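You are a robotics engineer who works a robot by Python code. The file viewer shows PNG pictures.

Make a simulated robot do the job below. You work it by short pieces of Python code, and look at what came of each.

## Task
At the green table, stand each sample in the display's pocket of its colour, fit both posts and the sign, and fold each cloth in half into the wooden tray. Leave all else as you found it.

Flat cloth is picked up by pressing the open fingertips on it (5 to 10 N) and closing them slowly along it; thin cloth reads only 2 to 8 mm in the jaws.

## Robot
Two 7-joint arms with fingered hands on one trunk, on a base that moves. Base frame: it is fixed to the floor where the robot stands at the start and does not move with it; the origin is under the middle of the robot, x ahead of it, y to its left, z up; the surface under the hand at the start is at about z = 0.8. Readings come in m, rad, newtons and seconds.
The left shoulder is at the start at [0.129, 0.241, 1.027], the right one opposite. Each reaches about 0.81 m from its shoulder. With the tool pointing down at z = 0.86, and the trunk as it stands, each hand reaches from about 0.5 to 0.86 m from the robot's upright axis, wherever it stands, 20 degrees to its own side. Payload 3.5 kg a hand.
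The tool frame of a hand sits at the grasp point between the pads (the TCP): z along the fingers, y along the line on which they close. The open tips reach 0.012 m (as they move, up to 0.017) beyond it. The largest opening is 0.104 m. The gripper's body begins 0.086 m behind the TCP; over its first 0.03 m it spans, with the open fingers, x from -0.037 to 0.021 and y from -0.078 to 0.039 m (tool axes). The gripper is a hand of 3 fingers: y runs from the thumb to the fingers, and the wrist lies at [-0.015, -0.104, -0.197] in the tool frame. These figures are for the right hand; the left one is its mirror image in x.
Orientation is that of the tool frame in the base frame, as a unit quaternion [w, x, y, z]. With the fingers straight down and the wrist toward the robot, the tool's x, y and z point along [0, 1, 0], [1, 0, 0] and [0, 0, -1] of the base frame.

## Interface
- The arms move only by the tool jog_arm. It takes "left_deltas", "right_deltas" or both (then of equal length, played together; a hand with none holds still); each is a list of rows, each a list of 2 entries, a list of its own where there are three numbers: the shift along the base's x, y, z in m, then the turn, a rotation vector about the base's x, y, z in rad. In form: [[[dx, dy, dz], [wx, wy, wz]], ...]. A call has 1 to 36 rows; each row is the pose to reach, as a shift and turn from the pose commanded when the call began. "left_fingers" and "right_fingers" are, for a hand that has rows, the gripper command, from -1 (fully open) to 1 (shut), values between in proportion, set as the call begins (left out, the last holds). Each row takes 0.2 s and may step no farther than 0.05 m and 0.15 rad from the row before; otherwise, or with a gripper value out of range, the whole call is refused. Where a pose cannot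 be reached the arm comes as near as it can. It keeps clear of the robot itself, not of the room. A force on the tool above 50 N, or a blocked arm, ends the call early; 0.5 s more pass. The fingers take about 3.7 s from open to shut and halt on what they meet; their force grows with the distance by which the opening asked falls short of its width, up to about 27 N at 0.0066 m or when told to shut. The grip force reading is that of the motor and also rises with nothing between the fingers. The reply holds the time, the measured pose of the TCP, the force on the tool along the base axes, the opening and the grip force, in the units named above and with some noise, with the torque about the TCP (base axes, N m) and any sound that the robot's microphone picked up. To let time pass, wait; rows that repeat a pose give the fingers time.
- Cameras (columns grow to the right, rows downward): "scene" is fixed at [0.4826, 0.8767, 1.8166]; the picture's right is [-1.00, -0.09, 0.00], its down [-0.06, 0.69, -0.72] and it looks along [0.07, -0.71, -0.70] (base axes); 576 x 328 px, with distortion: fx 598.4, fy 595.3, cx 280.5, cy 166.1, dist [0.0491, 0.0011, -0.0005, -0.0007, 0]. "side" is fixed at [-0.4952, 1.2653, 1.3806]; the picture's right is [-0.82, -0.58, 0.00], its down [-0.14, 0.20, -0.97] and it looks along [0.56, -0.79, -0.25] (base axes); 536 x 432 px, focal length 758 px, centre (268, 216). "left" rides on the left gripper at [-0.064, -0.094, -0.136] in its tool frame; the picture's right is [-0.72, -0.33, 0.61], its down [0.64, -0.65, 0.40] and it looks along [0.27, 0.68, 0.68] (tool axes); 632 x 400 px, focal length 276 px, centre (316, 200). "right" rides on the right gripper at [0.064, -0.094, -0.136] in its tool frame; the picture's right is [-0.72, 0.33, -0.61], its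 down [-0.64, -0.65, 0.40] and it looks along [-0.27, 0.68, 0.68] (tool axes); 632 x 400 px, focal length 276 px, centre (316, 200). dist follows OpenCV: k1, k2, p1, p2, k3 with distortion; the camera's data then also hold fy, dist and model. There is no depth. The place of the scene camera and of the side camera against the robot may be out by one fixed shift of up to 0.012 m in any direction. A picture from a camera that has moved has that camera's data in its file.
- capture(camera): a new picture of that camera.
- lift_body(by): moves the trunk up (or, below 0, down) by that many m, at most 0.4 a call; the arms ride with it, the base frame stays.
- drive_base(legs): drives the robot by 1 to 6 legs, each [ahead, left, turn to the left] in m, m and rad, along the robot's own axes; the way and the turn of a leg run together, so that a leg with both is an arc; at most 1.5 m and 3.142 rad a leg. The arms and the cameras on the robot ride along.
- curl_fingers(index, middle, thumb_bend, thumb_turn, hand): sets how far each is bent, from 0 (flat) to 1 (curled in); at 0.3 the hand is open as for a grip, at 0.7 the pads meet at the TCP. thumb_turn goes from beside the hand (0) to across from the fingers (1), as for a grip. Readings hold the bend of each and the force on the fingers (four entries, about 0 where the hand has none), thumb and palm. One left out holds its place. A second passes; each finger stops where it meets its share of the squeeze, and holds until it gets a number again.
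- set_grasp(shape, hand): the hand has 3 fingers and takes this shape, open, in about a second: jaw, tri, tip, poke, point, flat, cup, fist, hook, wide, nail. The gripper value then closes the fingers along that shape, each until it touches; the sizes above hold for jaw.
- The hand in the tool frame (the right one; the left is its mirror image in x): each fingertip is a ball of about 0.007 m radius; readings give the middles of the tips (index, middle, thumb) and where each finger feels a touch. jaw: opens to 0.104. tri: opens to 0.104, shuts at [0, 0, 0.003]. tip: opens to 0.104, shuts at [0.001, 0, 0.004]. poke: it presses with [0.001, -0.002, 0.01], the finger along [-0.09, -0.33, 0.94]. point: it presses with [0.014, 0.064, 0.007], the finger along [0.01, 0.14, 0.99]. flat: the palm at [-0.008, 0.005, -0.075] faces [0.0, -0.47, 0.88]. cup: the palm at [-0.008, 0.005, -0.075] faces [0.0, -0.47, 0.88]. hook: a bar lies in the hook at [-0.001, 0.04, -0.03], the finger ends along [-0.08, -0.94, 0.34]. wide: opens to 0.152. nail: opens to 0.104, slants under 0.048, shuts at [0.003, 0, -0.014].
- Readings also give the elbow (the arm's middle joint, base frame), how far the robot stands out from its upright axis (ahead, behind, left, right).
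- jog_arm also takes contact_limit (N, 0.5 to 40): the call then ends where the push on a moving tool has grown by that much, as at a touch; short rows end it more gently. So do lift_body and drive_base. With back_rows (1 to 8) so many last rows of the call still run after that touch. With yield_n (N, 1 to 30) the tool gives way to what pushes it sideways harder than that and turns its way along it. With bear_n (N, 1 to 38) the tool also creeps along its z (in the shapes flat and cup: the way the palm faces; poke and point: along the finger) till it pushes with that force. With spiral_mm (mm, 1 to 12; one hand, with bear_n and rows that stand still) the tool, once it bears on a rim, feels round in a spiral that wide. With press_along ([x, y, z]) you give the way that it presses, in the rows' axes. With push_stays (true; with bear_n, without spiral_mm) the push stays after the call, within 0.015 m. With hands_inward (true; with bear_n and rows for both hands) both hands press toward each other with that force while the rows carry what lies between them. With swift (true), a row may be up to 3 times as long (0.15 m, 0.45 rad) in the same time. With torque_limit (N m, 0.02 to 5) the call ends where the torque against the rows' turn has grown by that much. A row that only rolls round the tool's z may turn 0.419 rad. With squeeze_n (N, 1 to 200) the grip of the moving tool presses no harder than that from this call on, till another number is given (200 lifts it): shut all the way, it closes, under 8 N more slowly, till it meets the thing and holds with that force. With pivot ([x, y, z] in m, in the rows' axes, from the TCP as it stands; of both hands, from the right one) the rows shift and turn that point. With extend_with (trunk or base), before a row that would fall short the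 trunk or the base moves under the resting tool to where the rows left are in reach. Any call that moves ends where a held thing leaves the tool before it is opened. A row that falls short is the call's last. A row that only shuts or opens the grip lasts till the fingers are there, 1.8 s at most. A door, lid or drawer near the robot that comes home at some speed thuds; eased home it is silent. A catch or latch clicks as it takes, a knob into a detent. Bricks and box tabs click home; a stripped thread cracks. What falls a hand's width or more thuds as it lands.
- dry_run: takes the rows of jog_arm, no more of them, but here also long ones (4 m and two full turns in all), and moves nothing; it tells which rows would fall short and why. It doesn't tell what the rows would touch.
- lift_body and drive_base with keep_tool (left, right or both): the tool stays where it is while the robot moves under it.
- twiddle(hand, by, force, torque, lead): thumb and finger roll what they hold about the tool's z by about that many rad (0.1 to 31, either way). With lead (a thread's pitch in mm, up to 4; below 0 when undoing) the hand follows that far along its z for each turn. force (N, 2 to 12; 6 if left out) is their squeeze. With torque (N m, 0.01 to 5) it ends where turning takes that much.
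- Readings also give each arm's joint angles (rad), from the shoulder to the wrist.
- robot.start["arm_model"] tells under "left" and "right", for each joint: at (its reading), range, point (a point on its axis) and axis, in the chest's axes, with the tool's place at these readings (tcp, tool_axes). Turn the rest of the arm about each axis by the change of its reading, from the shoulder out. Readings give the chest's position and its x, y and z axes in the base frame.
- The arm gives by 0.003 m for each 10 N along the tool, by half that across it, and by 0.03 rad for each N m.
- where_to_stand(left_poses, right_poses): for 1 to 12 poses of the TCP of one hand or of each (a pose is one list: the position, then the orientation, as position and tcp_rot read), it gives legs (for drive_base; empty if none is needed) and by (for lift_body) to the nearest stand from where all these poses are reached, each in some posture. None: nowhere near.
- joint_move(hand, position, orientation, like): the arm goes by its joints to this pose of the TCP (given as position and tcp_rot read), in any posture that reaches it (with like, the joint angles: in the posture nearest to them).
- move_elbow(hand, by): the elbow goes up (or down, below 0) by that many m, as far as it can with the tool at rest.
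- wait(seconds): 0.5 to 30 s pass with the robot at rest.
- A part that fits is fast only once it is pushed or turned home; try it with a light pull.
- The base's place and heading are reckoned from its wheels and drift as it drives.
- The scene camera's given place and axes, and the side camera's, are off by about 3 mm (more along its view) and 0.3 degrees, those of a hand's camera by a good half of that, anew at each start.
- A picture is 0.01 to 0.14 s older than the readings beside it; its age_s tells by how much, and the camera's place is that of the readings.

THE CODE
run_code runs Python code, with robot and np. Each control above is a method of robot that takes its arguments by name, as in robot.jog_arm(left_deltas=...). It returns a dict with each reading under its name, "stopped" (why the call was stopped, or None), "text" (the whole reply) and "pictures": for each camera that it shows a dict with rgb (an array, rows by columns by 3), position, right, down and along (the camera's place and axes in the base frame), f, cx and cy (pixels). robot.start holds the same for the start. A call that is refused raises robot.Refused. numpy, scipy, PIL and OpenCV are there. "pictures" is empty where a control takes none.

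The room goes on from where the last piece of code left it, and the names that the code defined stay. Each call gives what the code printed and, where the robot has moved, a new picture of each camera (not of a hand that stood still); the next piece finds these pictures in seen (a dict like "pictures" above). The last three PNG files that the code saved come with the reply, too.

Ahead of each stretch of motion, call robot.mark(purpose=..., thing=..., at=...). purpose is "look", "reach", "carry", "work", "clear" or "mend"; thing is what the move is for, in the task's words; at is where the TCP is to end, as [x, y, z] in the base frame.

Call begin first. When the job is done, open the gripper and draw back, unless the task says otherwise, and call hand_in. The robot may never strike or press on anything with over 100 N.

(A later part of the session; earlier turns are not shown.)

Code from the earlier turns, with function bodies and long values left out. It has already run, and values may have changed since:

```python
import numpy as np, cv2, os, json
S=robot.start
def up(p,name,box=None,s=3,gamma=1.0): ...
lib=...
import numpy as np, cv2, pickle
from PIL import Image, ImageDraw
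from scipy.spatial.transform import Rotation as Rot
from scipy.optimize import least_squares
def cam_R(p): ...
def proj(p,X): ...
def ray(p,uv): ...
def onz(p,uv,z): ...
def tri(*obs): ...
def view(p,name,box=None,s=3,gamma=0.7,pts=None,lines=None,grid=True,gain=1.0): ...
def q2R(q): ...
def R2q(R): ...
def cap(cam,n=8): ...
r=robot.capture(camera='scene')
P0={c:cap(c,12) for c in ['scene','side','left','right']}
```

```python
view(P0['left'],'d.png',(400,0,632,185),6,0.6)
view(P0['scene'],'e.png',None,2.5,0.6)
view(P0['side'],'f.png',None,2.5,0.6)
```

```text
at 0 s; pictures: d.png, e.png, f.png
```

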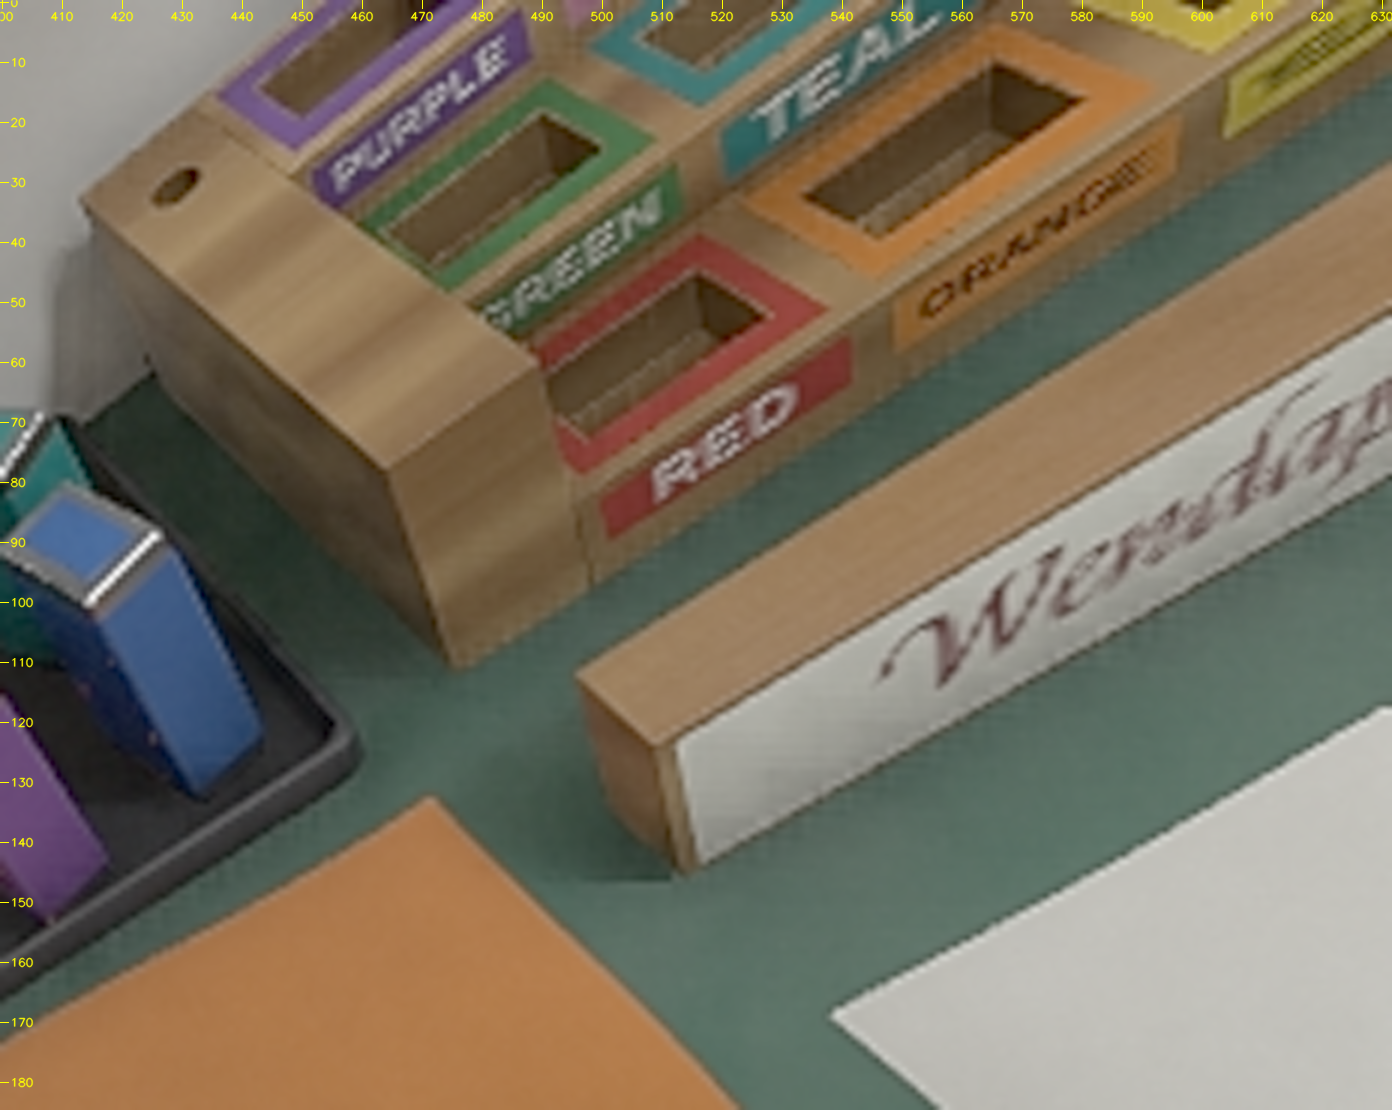

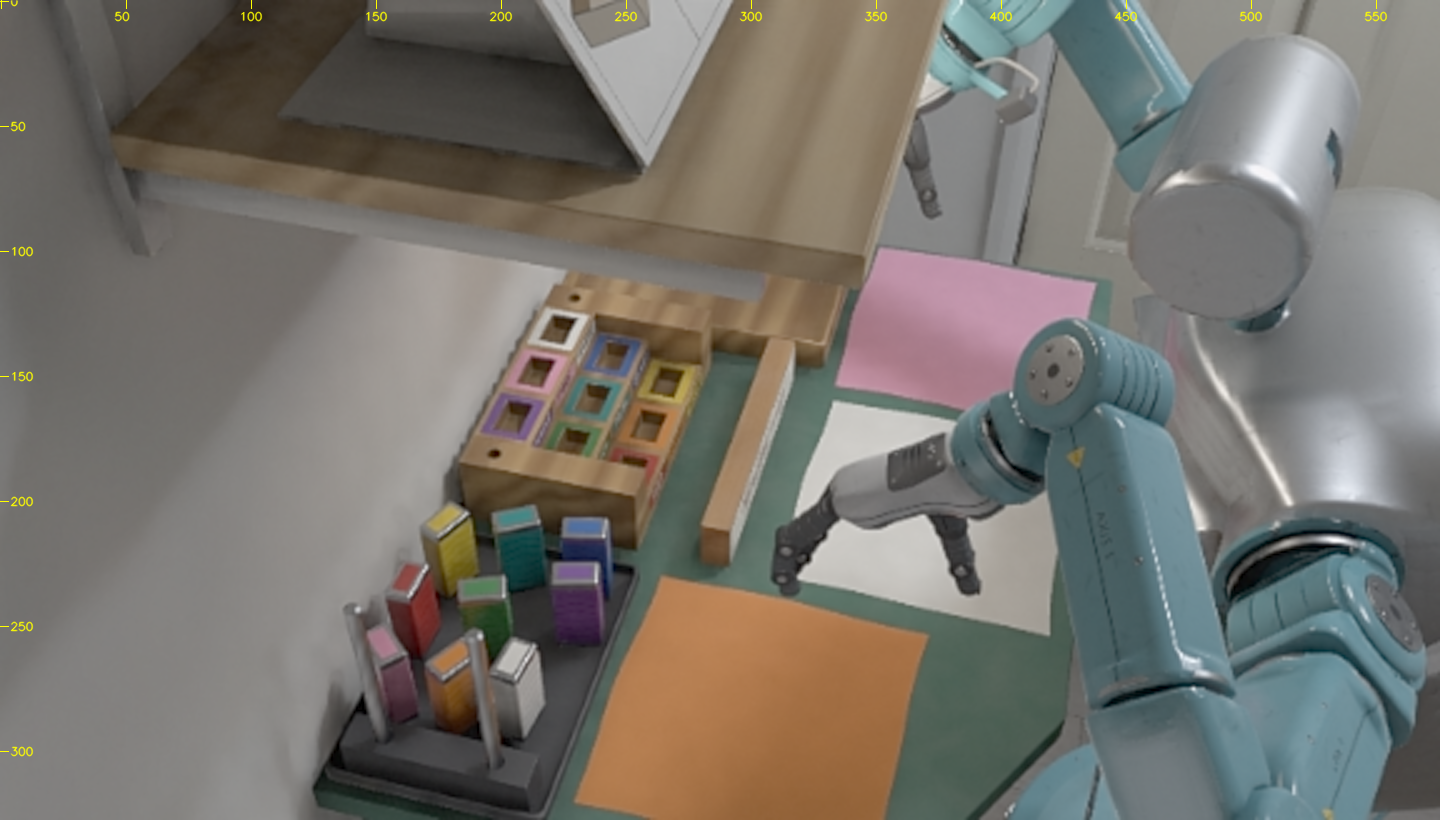

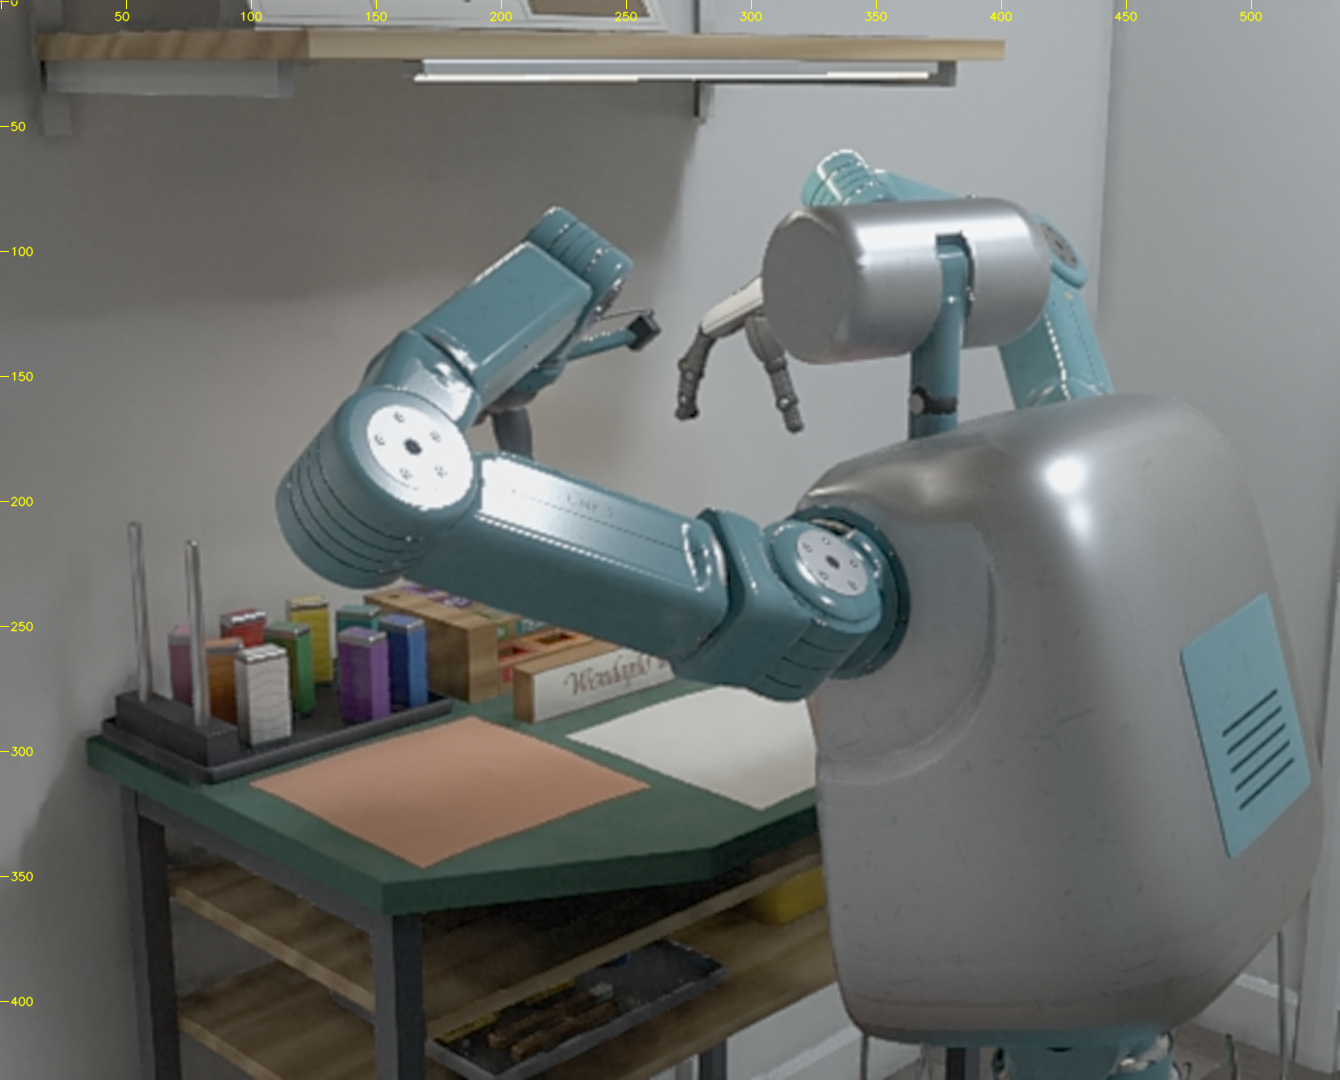

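```python
def cv(box,s): return lambda x,y:(box[0]+(x+0.5)/s-0.5, box[1]+(y+0.5)/s-0.5)
sa=cv((175,95),8); sb=cv((120,190),8); rb=cv((150,70),6); rc=cv((50,0),7); ld=cv((400,0),6); lc=cv((240,40),6); sd=cv((20,195),5)
r3=cv((0,0),3); l3=cv((230,0),3); s25=cv((0,0),2.5)
F={
'holeL':dict(scene=sa(182,691),right=rb(563,149),left=ld(176,188),side=sd(688,217)),
'dTFL':dict(scene=sa(636,822),right=rb(140,243),left=ld(388,468),side=sd(836,281)),
'dBFL':dict(scene=sa(637,997),right=rb(64,422),left=ld(455,672),side=sd(840,432)),
'dTBL':dict(scene=sa(70,717),right=rb(581,82),left=ld(78,203),side=sd(628,216)),
'dTFLi':dict(right=rb(242,360),left=ld(540,360),side=sd(893,272)),
'dTFRi':dict(scene=sa(843,302),right=rb(800,958)),
'dTFR':dict(scene=sa(876,231),right=rb(893,1062)),
'sTBL':dict(scene=sa(846,920),left=ld(577,675),side=sd(927,359),right=rc(572,966)),
'sTFL':dict(scene=sa(935,935),left=ld(657,748),side=sd(964,373),right=rc(436,1027)),
'sBFL':dict(scene=sa(935,1050),left=ld(686,880),side=sd(966,473),right=rc(412,1170)),
'sTBR':dict(scene=sa(1063,318),right=r3(806,845)),
'sTFR':dict(scene=sa(1143,328),right=r3(772,888)),
'oBR':dict(scene=sa(714,1082),left=ld(431,796),side=sd(846,456),right=rc(577,947)),
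'oBL':dict(scene=sb(877,1047),left=lc(618,1027),side=sd(397,594)),
'oFL':dict(left=l3(479,1074),side=sd(748,762)),
'oFR':dict(left=l3(1131,856),side=sd(1203,597),scene=s25(929,635)),
'wBL':dict(left=ld(829,1016),side=sd(1029,497),right=r3(218,547)),
'wBR':dict(scene=sa(1265,522),right=r3(628,950)),
'pBL':dict(scene=sa(1273,473),right=r3(667,977)),
'wFL':dict(scene=s25(1050,635),side=s25(761,809)),
'postA':dict(scene=sb(168,428),left=lc(88,352),side=sd(170,72)),
'postB':dict(scene=sb(557,508),left=lc(112,548),side=sd(285,108)),
'postAb':dict(scene=sb(268,838),left=lc(428,652),side=sd(190,422)),
'postBb':dict(scene=sb(626,922),left=lc(484,838),side=sd(303,472)),
'yellow':dict(scene=sb(460,140),left=lc(800,143),right=rc(1116,286)),
'teal':dict(scene=sb(688,135),left=lc(927,198),right=rc(987,378)),
'blue':dict(scene=sb(912,168),left=lc(1036,297),right=rc(768,448)),
'red':dict(scene=sb(338,325),left=lc(608,296)),
'green':dict(scene=sb(578,360),left=lc(680,393),right=rc(715,73)),
'purple':dict(scene=sb(879,311),left=lc(871,442),right=rc(541,246)),
'pink':dict(scene=sb(262,540),left=lc(448,447)),
'orange':dict(scene=sb(485,587),left=lc(488,550)),
'white':dict(scene=sb(680,583),left=lc(558,618)),
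'Pwhite':dict(scene=sa(389,293),right=rb(965,611)),
'Ppink':dict(scene=sa(317,431),right=rb(825,451)),
'Ppurple':dict(scene=sa(243,574),right=rb(680,283)),
'Pblue':dict(scene=sa(563,377),right=rb(831,735)),
'Pteal':dict(scene=sa(497,514),right=rb(684,568)),
'Pyellow':dict(scene=sa(735,462),right=rb(686,871)),
'Porange':dict(scene=sa(676,603),right=rb(528,698),left=ld(943,150)),
'Pgreen':dict(right=rb(528,395),left=ld(488,192)),
'Pred':dict(right=rb(361,520),left=ld(645,358)),
}
for k,o in F.items():
    X,e=tri(*[(P0[c],uv) for c,uv in o.items()]); print(k,X,dict(zip(o,e)))
def adj(p,d):
    q=dict(p); R=Rot.from_rotvec(d[3:6]).as_matrix()
    q['position']=np.array(p['position'])+d[:3]
    for k in('right','down','along'): q[k]=R@np.array(p[k])
    return q
cams=['scene','side','left','right']; keys=list(F)
X0=np.array([tri(*[(P0[c],uv) for c,uv in F[k].items()])[0] for k in keys])
def res(x):
    D=x[:24].reshape(4,6).copy(); sh=x[24:27]; X=x[27:].reshape(-1,3)
    r=[D[:2,:3].ravel()/0.003,D[:2,3:].ravel()/0.004,D[2:,:3].ravel()/0.0015,D[2:,3:].ravel()/0.003,sh/0.006]
    D[:2,:3]+=sh
    C={c:adj(P0[c],D[i]) for i,c in enumerate(cams)}
    for k,Xk in zip(keys,X):
        for c,uv in F[k].items(): r.append((proj(C[c],Xk)[0]-uv)/0.4)
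    return np.concatenate(r)
sol=least_squares(res,np.r_[np.zeros(27),X0.ravel()],loss='soft_l1')
D=sol.x[:24].reshape(4,6).copy(); D[:2,:3]+=sol.x[24:27]; print(D)
C0={c:adj(P0[c],D[i]) for i,c in enumerate(cams)}; D0={c:D[i] for i,c in enumerate(cams)}
W={}
for k in keys:
    X,e=tri(*[(C0[c],uv) for c,uv in F[k].items()]); W[k]=X; print(k,X,e)
```

```text
holeL [ 0.7489 -0.0277  0.8715] {'scene': [0.2, 0.2], 'right': [0.8, 0.8], 'left': [-1.7, 0.9], 'side': [0.5, -0.1]}
dTFL [0.6181 0.0118 0.8723] {'scene': [0.2, 0.6], 'right': [0.8, 1.2], 'left': [-2.6, 0.4], 'side': [0.9, -0.3]}
dBFL [0.6189 0.0119 0.799 ] {'scene': [0.7, 0.9], 'right': [1.6, 0.5], 'left': [-1.8, 0.1], 'side': [0.6, -0.3]}
dTBL [ 0.7781 -0.0157  0.8705] {'scene': [0.1, 0.3], 'right': [0.4, 1.0], 'left': [-1.3, 0.5], 'side': [0.4, -0.3]}
dTFLi [ 0.6122 -0.0209  0.8703] {'right': [0.7, 1.3], 'left': [-2.7, 1.9], 'side': [0.7, -0.6]}
dTFRi [ 0.5824 -0.2096  0.8697] {'scene': [0.3, 0.4], 'right': [0.7, -0.3]}
dTFR [ 0.5757 -0.2447  0.869 ] {'scene': [0.2, 0.3], 'right': [0.5, -0.2]}
sTBL [0.5597 0.0195 0.8478] {'scene': [0.7, 0.4], 'left': [-2.4, 0.4], 'side': [0.3, -0.3], 'right': [1.4, 1.1]}
sTFL [0.5347 0.0233 0.8471] {'scene': [1.0, 0.8], 'left': [-2.5, -0.1], 'side': [0.5, -0.3], 'right': [2.0, 0.8]}
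sBFL [0.5344 0.0231 0.7991] {'scene': [0.9, 0.8], 'left': [-1.7, -0.7], 'side': [0.6, 0.0], 'right': [1.4, -0.1]}
sTBR [ 0.516  -0.2373  0.8435] {'scene': [0.6, 0.7], 'right': [1.4, -0.8]}
sTFR [ 0.4903 -0.2321  0.8452] {'scene': [1.0, 0.9], 'right': [2.1, -1.4]}
oBR [0.5935 0.0393 0.7999] {'scene': [1.0, 0.3], 'left': [-1.7, 0.0], 'side': [-0.1, -0.1], 'right': [1.4, 1.0]}
oBL [0.6372 0.2695 0.7986] {'scene': [-0.2, 0.6], 'left': [0.5, 0.1], 'side': [0.0, -0.5]}
oFL [0.4019 0.314  0.7999] {'left': [0.3, 0.2], 'side': [-0.2, -0.0]}
oFR [0.3609 0.0824 0.7987] {'left': [-2.2, -1.6], 'side': [0.4, 0.1], 'scene': [0.6, 0.2]}
wBL [0.4901 0.032  0.7998] {'left': [-2.6, 0.1], 'side': [1.0, 0.0], 'right': [0.4, 0.3]}
wBR [ 0.4494 -0.2017  0.7964] {'scene': [0.8, 0.5], 'right': [1.6, -1.3]}
pBL [ 0.448  -0.2233  0.7974] {'scene': [0.7, 0.4], 'right': [1.3, -1.1]}
wFL [0.2606 0.073  0.7991] {'scene': [-0.0, 0.0], 'side': [0.1, -0.0]}
postA [0.7848 0.2472 0.9944] {'scene': [-0.6, -0.3], 'left': [0.1, 0.9], 'side': [0.4, -0.2]}
postB [0.6956 0.2622 0.9945] {'scene': [-0.1, 0.2], 'left': [-0.1, -0.0], 'side': [0.2, -0.0]}
postAb [0.7856 0.2494 0.8384] {'scene': [-0.6, 0.4], 'left': [0.4, 0.6], 'side': [0.4, -0.6]}
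postBb [0.6959 0.2648 0.8384] {'scene': [-0.5, 0.3], 'left': [0.5, 0.6], 'side': [0.2, -0.6]}
yellow [0.7707 0.0661 0.8884] {'scene': [0.7, -0.2], 'left': [-1.4, 1.2], 'right': [1.4, 1.0]}
teal [0.7122 0.0593 0.8883] {'scene': [0.7, -0.1], 'left': [-1.9, 0.4], 'right': [0.9, 1.6]}
blue [0.6528 0.0649 0.8882] {'scene': [0.7, -0.3], 'left': [-1.8, 0.9], 'right': [1.2, 1.3]}
red [0.7896 0.1292 0.8861] {'scene': [0.0, 0.1], 'left': [0.0, -0.1]}
green [0.7256 0.1369 0.8887] {'scene': [0.7, 0.1], 'left': [-1.4, 0.4], 'right': [1.3, 1.4]}
purple [0.6537 0.1139 0.8887] {'scene': [0.7, -0.2], 'left': [-1.4, 1.0], 'right': [1.8, 1.2]}
pink [0.7923 0.1962 0.8866] {'scene': [-0.1, -0.3], 'left': [0.0, 0.4]}
orange [0.7364 0.205  0.8866] {'scene': [-0.2, -0.4], 'left': [0.0, 0.5]}
white [0.6903 0.1999 0.8864] {'scene': [-0.2, -0.3], 'left': [0.0, 0.4]}
Pwhite [ 0.7195 -0.2004  0.8711] {'scene': [0.1, 0.2], 'right': [0.2, -0.1]}
Ppink [ 0.7307 -0.1378  0.8707] {'scene': [0.1, 0.2], 'right': [0.2, -0.1]}
Ppurple [ 0.7408 -0.0749  0.8719] {'scene': [0.1, 0.2], 'right': [0.2, -0.1]}
Pblue [ 0.6659 -0.1912  0.8487] {'scene': [0.3, 0.4], 'right': [0.6, -0.2]}
Pteal [ 0.677  -0.1288  0.8494] {'scene': [0.3, 0.4], 'right': [0.6, -0.2]}
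Pyellow [ 0.6127 -0.1821  0.8262] {'scene': [0.4, 0.5], 'right': [0.8, -0.3]}
Porange [ 0.6224 -0.121   0.8262] {'scene': [0.8, 0.1], 'right': [0.8, 0.9], 'left': [-3.0, 0.7]}
Pgreen [ 0.6816 -0.0661  0.8536] {'right': [-0.2, 0.3], 'left': [-0.2, -0.2]}
Pred [ 0.6289 -0.0574  0.8303] {'right': [-0.4, 0.6], 'left': [-0.6, -0.5]}
[[-0.0014 -0.0006  0.002   0.001   0.0002 -0.0033]
 [ 0.0007  0.0005  0.0017  0.0016 -0.0024 -0.0034]
 [-0.0001  0.0006  0.0006 -0.0028  0.001   0.0056]
 [ 0.0001 -0.0006 -0.0007 -0.0007  0.0005  0.0011]]
holeL [ 0.7445 -0.0269  0.8746] [[-0.0, 0.0], [-0.0, -0.3], [0.3, -0.2], [0.0, 0.1]]
dTFL [0.6148 0.012  0.8749] [[-0.4, 0.2], [-0.5, 0.2], [-0.2, -0.2], [0.4, -0.1]]
dBFL [0.6157 0.0121 0.8018] [[0.1, 0.5], [0.4, -0.2], [0.1, -0.1], [0.2, -0.1]]
dTBL [ 0.7735 -0.0149  0.8736] [[-0.1, 0.2], [-0.3, -0.2], [0.6, -0.5], [-0.1, -0.0]]
dTFLi [ 0.6101 -0.021   0.8725] [[0.3, 0.5], [-0.3, 0.9], [-0.0, -0.4]]
dTFRi [ 0.5779 -0.2078  0.8733] [[-0.0, -0.0], [-0.1, 0.0]]
dTFR [ 0.5709 -0.2422  0.8732] [[-0.1, -0.1], [-0.3, 0.1]]
sTBL [0.5569 0.0195 0.8502] [[-0.0, -0.1], [0.0, 0.1], [-0.1, -0.1], [-0.1, 0.3]]
sTFL [0.5321 0.0232 0.8493] [[0.2, 0.3], [-0.0, -0.3], [-0.0, -0.1], [0.3, 0.2]]
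sBFL [0.5318 0.023  0.8014] [[0.0, 0.2], [0.5, -0.6], [0.2, 0.2], [-0.2, -0.6]]
sTBR [ 0.5119 -0.2351  0.8476] [[0.1, 0.2], [0.3, -0.2]]
sTFR [ 0.4865 -0.2301  0.8491] [[0.4, 0.4], [0.9, -0.6]]
oBR [0.5906 0.0393 0.8024] [[0.4, -0.2], [0.1, -0.2], [-0.5, 0.2], [0.0, 0.2]]
oBL [0.6332 0.2699 0.8023] [[-0.1, 0.2], [0.3, 0.2], [-0.1, -0.3]]
oFL [0.4001 0.313  0.8025] [[0.2, 0.2], [-0.1, -0.0]]
oFR [0.3584 0.0829 0.801 ] [[-0.1, 0.8], [0.0, 0.2], [-0.2, -0.4]]
wBL [0.4889 0.0311 0.8015] [[-0.6, -0.3], [0.4, 0.2], [-0.1, -0.2]]
wBR [ 0.4464 -0.2008  0.799 ] [[0.0, 0.0], [0.1, -0.1]]
pBL [ 0.4449 -0.222   0.8004] [[-0.1, -0.0], [-0.2, 0.1]]
wFL [0.2566 0.0754 0.8022] [[0.0, -0.0], [-0.0, 0.1]]
postA [0.7793 0.2481 0.9977] [[0.1, -0.2], [-0.3, -0.1], [-0.0, 0.3]]
postB [0.6908 0.2627 0.9975] [[0.4, 0.1], [-0.4, -0.7], [-0.1, 0.5]]
postAb [0.7803 0.2503 0.8426] [[-0.2, 0.3], [0.2, 0.2], [0.1, -0.3]]
postBb [0.6913 0.2654 0.8422] [[-0.2, -0.0], [0.3, 0.4], [-0.1, -0.3]]
yellow [0.7674 0.0665 0.89  ] [[0.1, -0.0], [0.0, 0.5], [0.5, -0.1]]
teal [0.7091 0.0596 0.8899] [[0.0, -0.0], [-0.4, -0.1], [-0.1, 0.4]]
blue [0.65   0.0651 0.8897] [[-0.1, -0.3], [-0.1, 0.5], [-0.1, 0.1]]
red [0.7843 0.1315 0.89  ] [[0.1, 0.4], [0.0, -0.4]]
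green [0.7226 0.1369 0.8899] [[0.1, 0.2], [-0.1, -0.2], [0.1, 0.2]]
purple [0.651  0.1139 0.89  ] [[0.0, -0.2], [0.0, 0.6], [0.4, -0.1]]
pink [0.7874 0.1978 0.8899] [[-0.0, 0.0], [0.0, 0.0]]
orange [0.7318 0.2063 0.8897] [[-0.1, -0.2], [0.0, 0.3]]
white [0.6859 0.2012 0.8897] [[-0.1, -0.2], [0.0, 0.3]]
Pwhite [ 0.7142 -0.1992  0.8741] [[-0.1, -0.1], [-0.2, 0.0]]
Ppink [ 0.7258 -0.1374  0.8731] [[-0.1, -0.1], [-0.2, 0.1]]
Ppurple [ 0.7363 -0.0752  0.8738] [[-0.1, -0.1], [-0.1, 0.0]]
Pblue [ 0.661  -0.19    0.8519] [[0.0, 0.1], [0.1, -0.0]]
Pteal [ 0.6725 -0.1285  0.8519] [[0.0, 0.1], [0.0, -0.0]]
Pyellow [ 0.6083 -0.181   0.8294] [[0.0, 0.0], [0.0, -0.0]]
Porange [ 0.6194 -0.1194  0.8293] [[-0.0, -0.2], [-0.1, 0.1], [-0.3, 0.3]]
Pgreen [ 0.6843 -0.0662  0.8514] [[0.2, -0.3], [0.3, 0.3]]
Pred [ 0.6308 -0.0576  0.8284] [[-0.0, 0.1], [-0.0, -0.0]]
at 0 s; pictures: none, as the robot has not moved
```

```python
lib2=r'''
def ortho(p,z,xr,yr,res=0.00025,gamma=0.6,lines=None,pts=None,step=0.01,name=None,R2=None):
    # picture up = +x, picture left = +y
    xs=np.arange(xr[1],xr[0],-res); ys=np.arange(yr[1],yr[0],-res)
    Y,X=np.meshgrid(ys,xs); G=np.stack([X.ravel(),Y.ravel(),np.full(X.size,z)],1)
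    if R2 is not None: G=G@R2.T
    uv=proj(p,G).astype(np.float32)
    c=(G-np.array(p['position']))@np.array(p['along']); uv[c<0.01]=-10
    im=cv2.remap(p['rgb'].astype(np.float32),uv[:,0].reshape(X.shape),uv[:,1].reshape(X.shape),cv2.INTER_CUBIC)
    im=(255*(np.clip(im,0,255)/255.)**gamma).astype(np.uint8).copy()
    T=lambda q:(int(round(16*(yr[1]-q[1])/res)),int(round(16*(xr[1]-q[0])/res)))
    if step:
        for x in np.arange(np.ceil(xr[0]/step)*step,xr[1],step):
            v=int(round((xr[1]-x)/res)); cv2.line(im,(0,v),(8,v),(255,255,0),1); cv2.putText(im,'%d'%round(x*1000),(10,v+4),0,0.36,(255,255,0),1,cv2.LINE_AA)
        for y in np.arange(np.ceil(yr[0]/step)*step,yr[1],step):
            u=int(round((yr[1]-y)/res)); cv2.line(im,(u,0),(u,8),(255,255,0),1); cv2.putText(im,'%d'%round(y*1000),(u-12,20),0,0.36,(255,255,0),1,cv2.LINE_AA)
    for L in lines or []:
        L=np.array(L,float)
        if R2 is not None: L=np.c_[L[:,:2],np.zeros(len(L))]@R2
        for a,b in zip(L[:-1],L[1:]): cv2.line(im,T(a),T(b),(0,255,0),1,cv2.LINE_AA,4)
    if pts is not None:
        for q in pts:
            if R2 is not None: q=np.r_[q[:2],0]@R2
            cv2.circle(im,T(q),40,(255,0,0),-1,cv2.LINE_AA,4)
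    if name: Image.fromarray(im).save(name)
    return im
def Rz(a): return Rot.from_rotvec([0,0,a]).as_matrix()
def rect(c,ang,L,Wd,z):
    u=np.array([np.cos(ang),np.sin(ang),0]); v=np.array([-np.sin(ang),np.cos(ang),0]); c=np.array([c[0],c[1],z])
    return np.array([c+u*L/2*i+v*Wd/2*j for i,j in[(1,1),(1,-1),(-1,-1),(-1,1),(1,1)]])
def boxl(c,ang,L,Wd,z0,z1):
    a=rect(c,ang,L,Wd,z0); b=rect(c,ang,L,Wd,z1)
    return [a,b]+[np.array([a[i],b[i]]) for i in range(4)]
def save(name,*ims,axis=1):
    if axis==1:
        h=max(i.shape[0] for i in ims); ims=[np.pad(i,((0,h-i.shape[0]),(0,4),(0,0))) for i in ims]
    else:
        w=max(i.shape[1] for i in ims); ims=[np.pad(i,((0,4),(0,w-i.shape[1]),(0,0))) for i in ims]
    Image.fromarray(np.concatenate(ims,axis)).save(name)
'''
open('lib2.py','w').write(lib2); exec(lib2)
names=['red','orange','yellow','green','teal','blue','purple','pink','white']
pts=[W[n] for n in names]
ortho(C0['scene'],0.890,(0.62,0.82),(0.03,0.28),0.0002,pts=pts,name='a.png')
ortho(C0['left'],0.890,(0.62,0.82),(0.03,0.28),0.0002,pts=pts,name='b.png')
save('c.png',ortho(C0['scene'],0.801,(0.15,0.88),(-0.55,0.4),0.001,step=0.05),ortho(C0['right'],0.801,(0.15,0.88),(-0.55,0.4),0.001,step=0.05),axis=0)
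for k,o in dict(shelfFL=dict(scene=s25(866,254),side=s25(310,32)),shelfFLb=dict(scene=s25(862,288),side=s25(310,58)),shelfBL=dict(scene=s25(112,133),side=s25(38,32)),tblBL=dict(scene=sb(42,998),side=sd(74,505))).items():
    print(k,tri(*[(C0[c],uv) for c,uv in o.items()]))
```

```text
shelfFL (array([0.4542, 0.3341, 1.3982]), [[0.0, -0.0], [-0.0, 0.0]])
shelfFLb (array([0.4542, 0.3361, 1.3809]), [[0.5, -0.6], [-0.4, 0.4]])
shelfBL (array([0.8245, 0.2726, 1.4012]), [[0.8, -1.1], [-0.7, 0.5]])
tblBL (array([0.8371, 0.271 , 0.7981]), [[-0.2, 0.2], [0.2, -0.1]])
at 0 s; pictures: a.png, b.png, c.png
```

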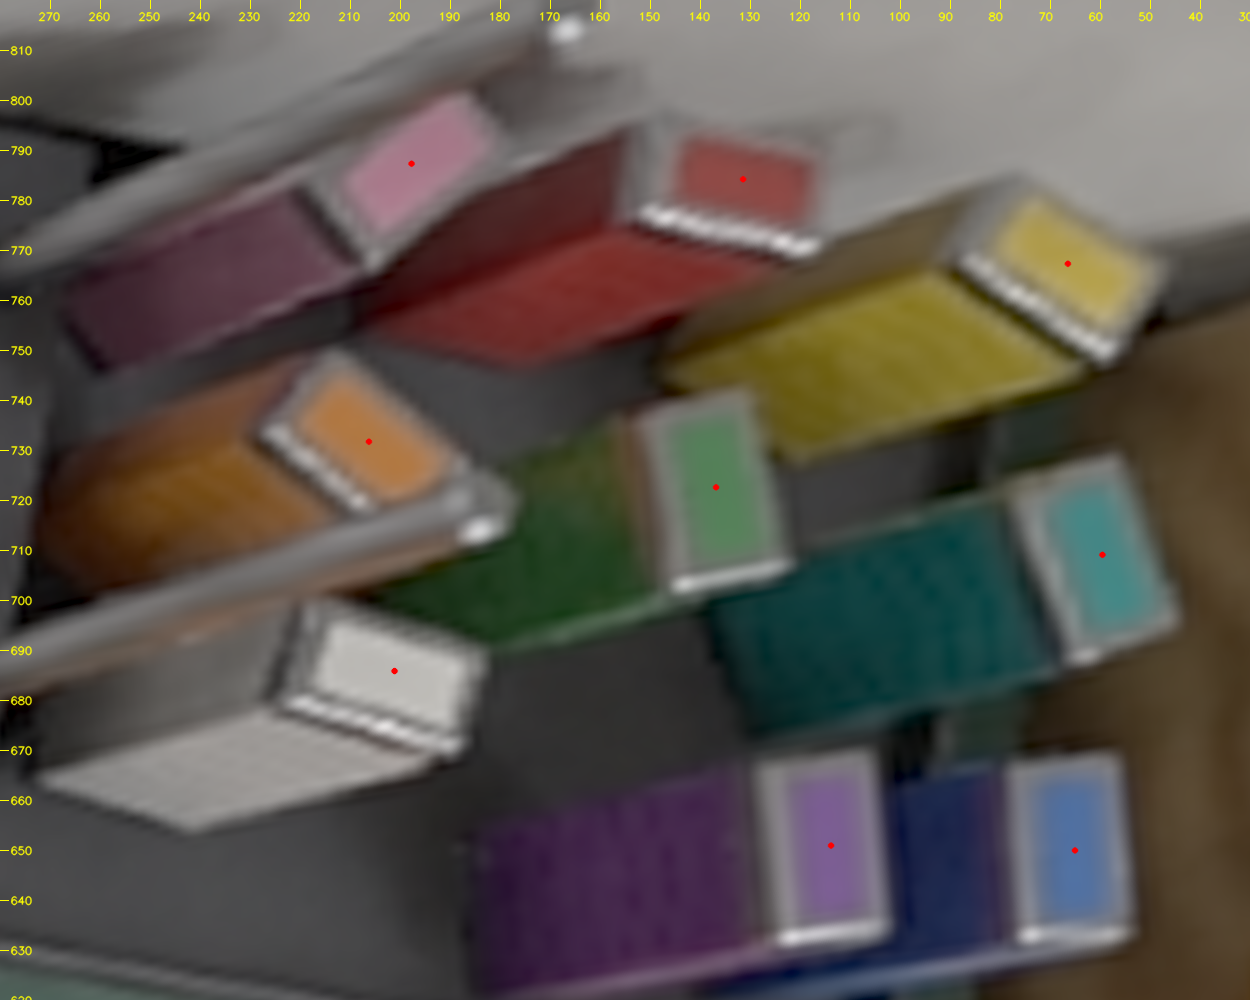

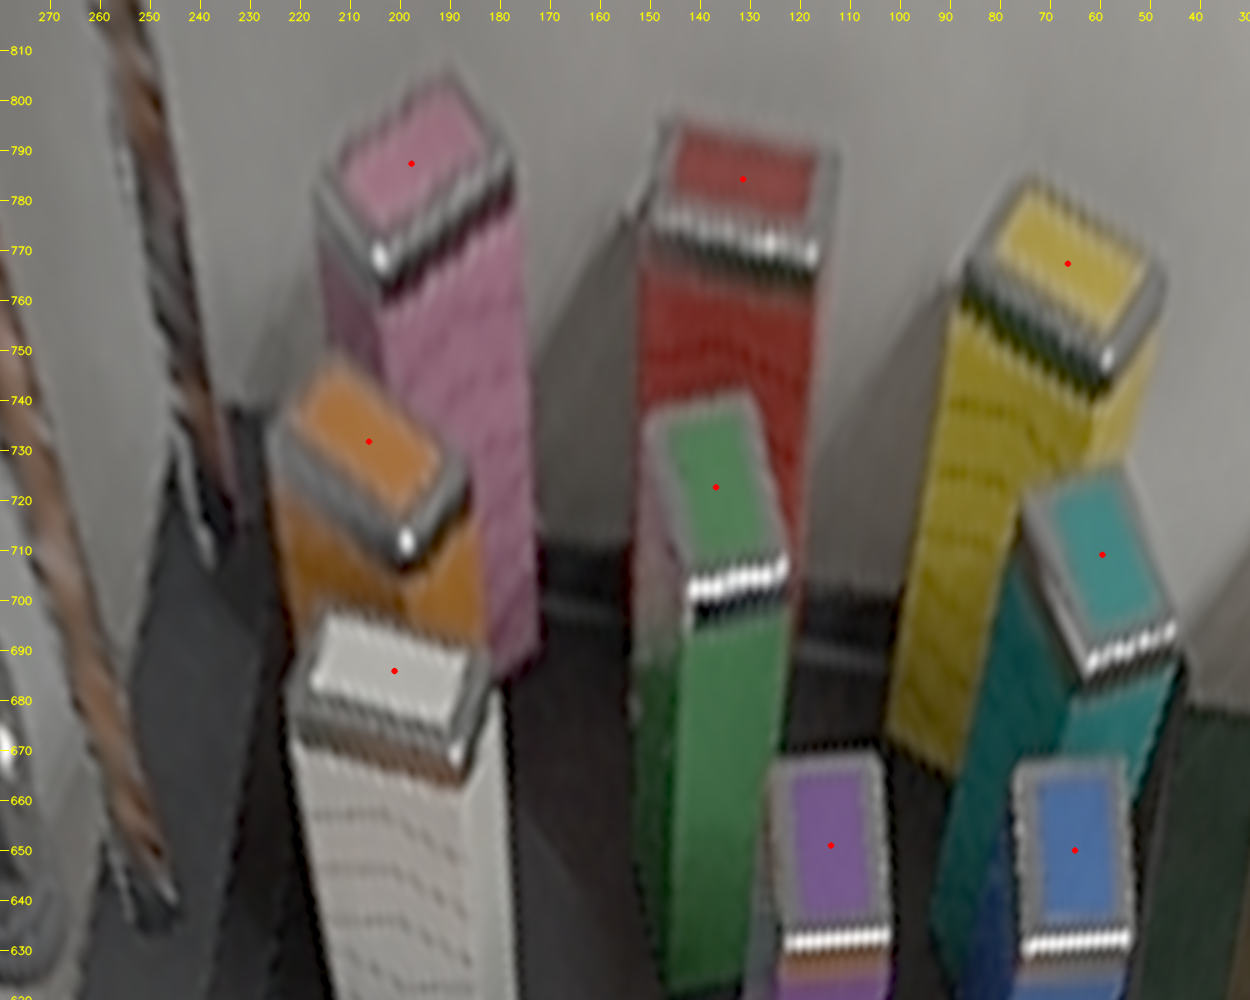

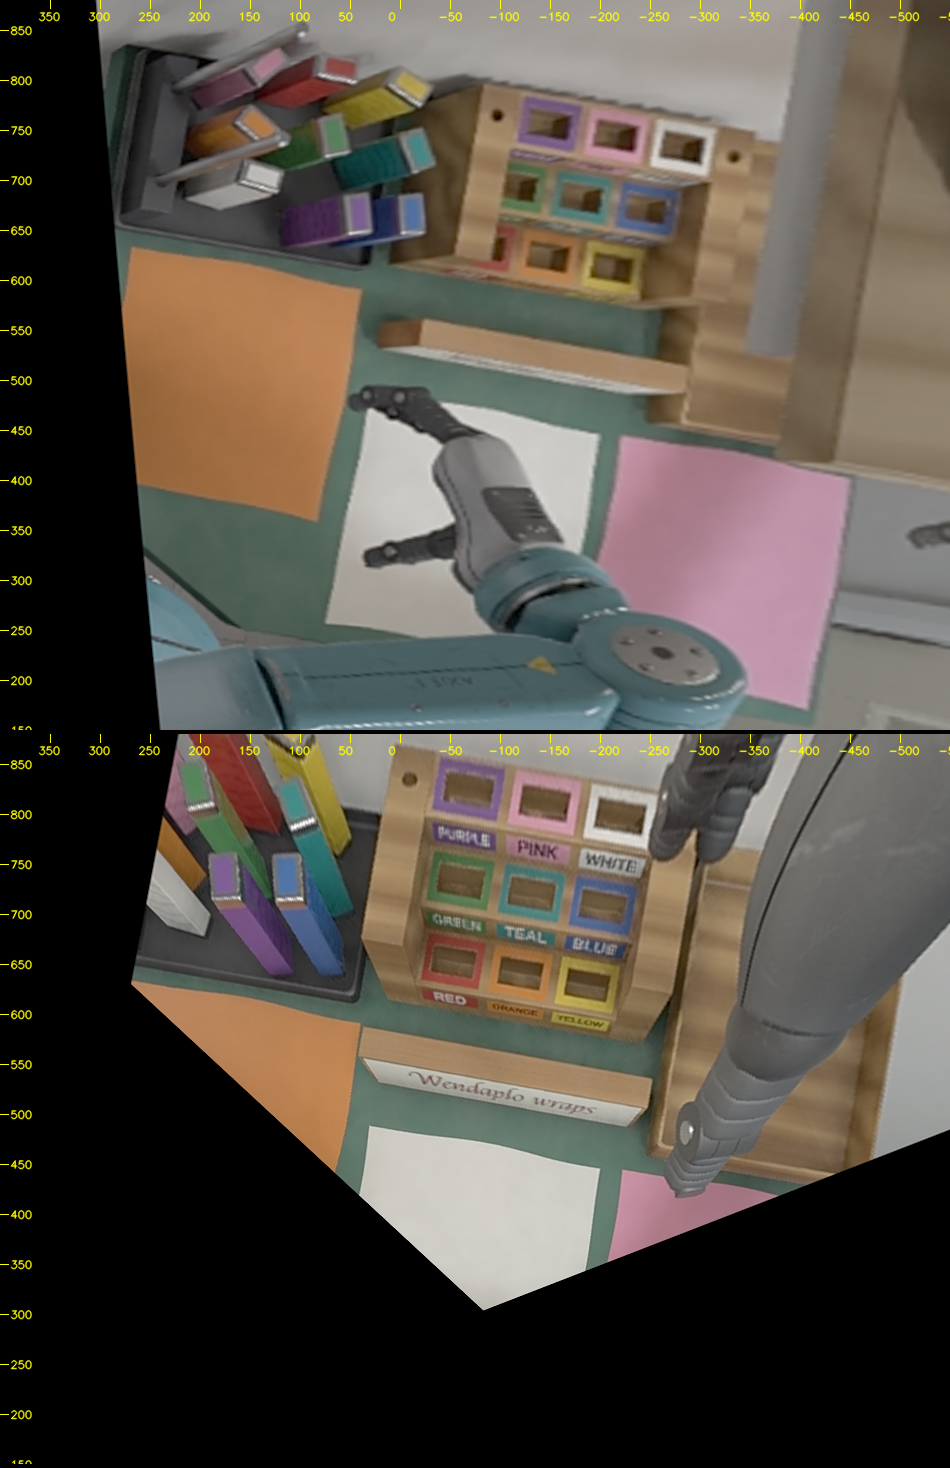

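```python
def toolpose(r,h): return np.array(r[h+'_position']), q2R(r[h+'_tcp_rot'])
def plane_view(p,o,ex,ey,xr,yr,res=0.0004,gamma=0.5,step=0.02):
    xs=np.arange(xr[0],xr[1],res); ys=np.arange(yr[0],yr[1],res)
    X,Y=np.meshgrid(xs,ys); G=o+X.ravel()[:,None]*ex+Y.ravel()[:,None]*ey
    uv=proj(p,G).astype(np.float32)
    im=cv2.remap(p['rgb'].astype(np.float32),uv[:,0].reshape(X.shape),uv[:,1].reshape(X.shape),cv2.INTER_CUBIC)
    im=(255*(np.clip(im,0,255)/255.)**gamma).astype(np.uint8).copy(); ov=im.copy()
    for x in np.arange(np.ceil(xr[0]/step)*step,xr[1],step):
        u=int(round((x-xr[0])/res)); cv2.line(ov,(u,0),(u,im.shape[0]),(255,255,0),1); cv2.putText(im,'%d'%round(x*1000),(u-12,14),0,0.4,(255,255,0),1,cv2.LINE_AA)
    for y in np.arange(np.ceil(yr[0]/step)*step,yr[1],step):
        v=int(round((y-yr[0])/res)); cv2.line(ov,(0,v),(im.shape[1],v),(255,255,0),1); cv2.putText(im,'%d'%round(y*1000),(2,v+4),0,0.4,(255,255,0),1,cv2.LINE_AA)
    return (0.75*im+0.25*ov).astype(np.uint8)
pl,Rl=toolpose(S,'left'); pr,Rr=toolpose(S,'right')
a=plane_view(C0['scene'],pl,Rl[:,1],Rl[:,2],(-0.2,0.1),(-0.3,0.04))
b=plane_view(C0['side'],pr,Rr[:,1],Rr[:,2],(-0.2,0.1),(-0.3,0.04))
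save('a.png',a,b)
save('b.png',view(C0['scene'],None,(10,0,110,120),6,0.5),view(C0['side'],None,(0,0,130,80),6,0.5))
save('c.png',view(C0['side'],None,(240,0,420,80),6,0.6),view(C0['side'],None,(0,250,130,360),6,0.5),axis=0)
```

```text
at 0 s; pictures: a.png, b.png, c.png
```

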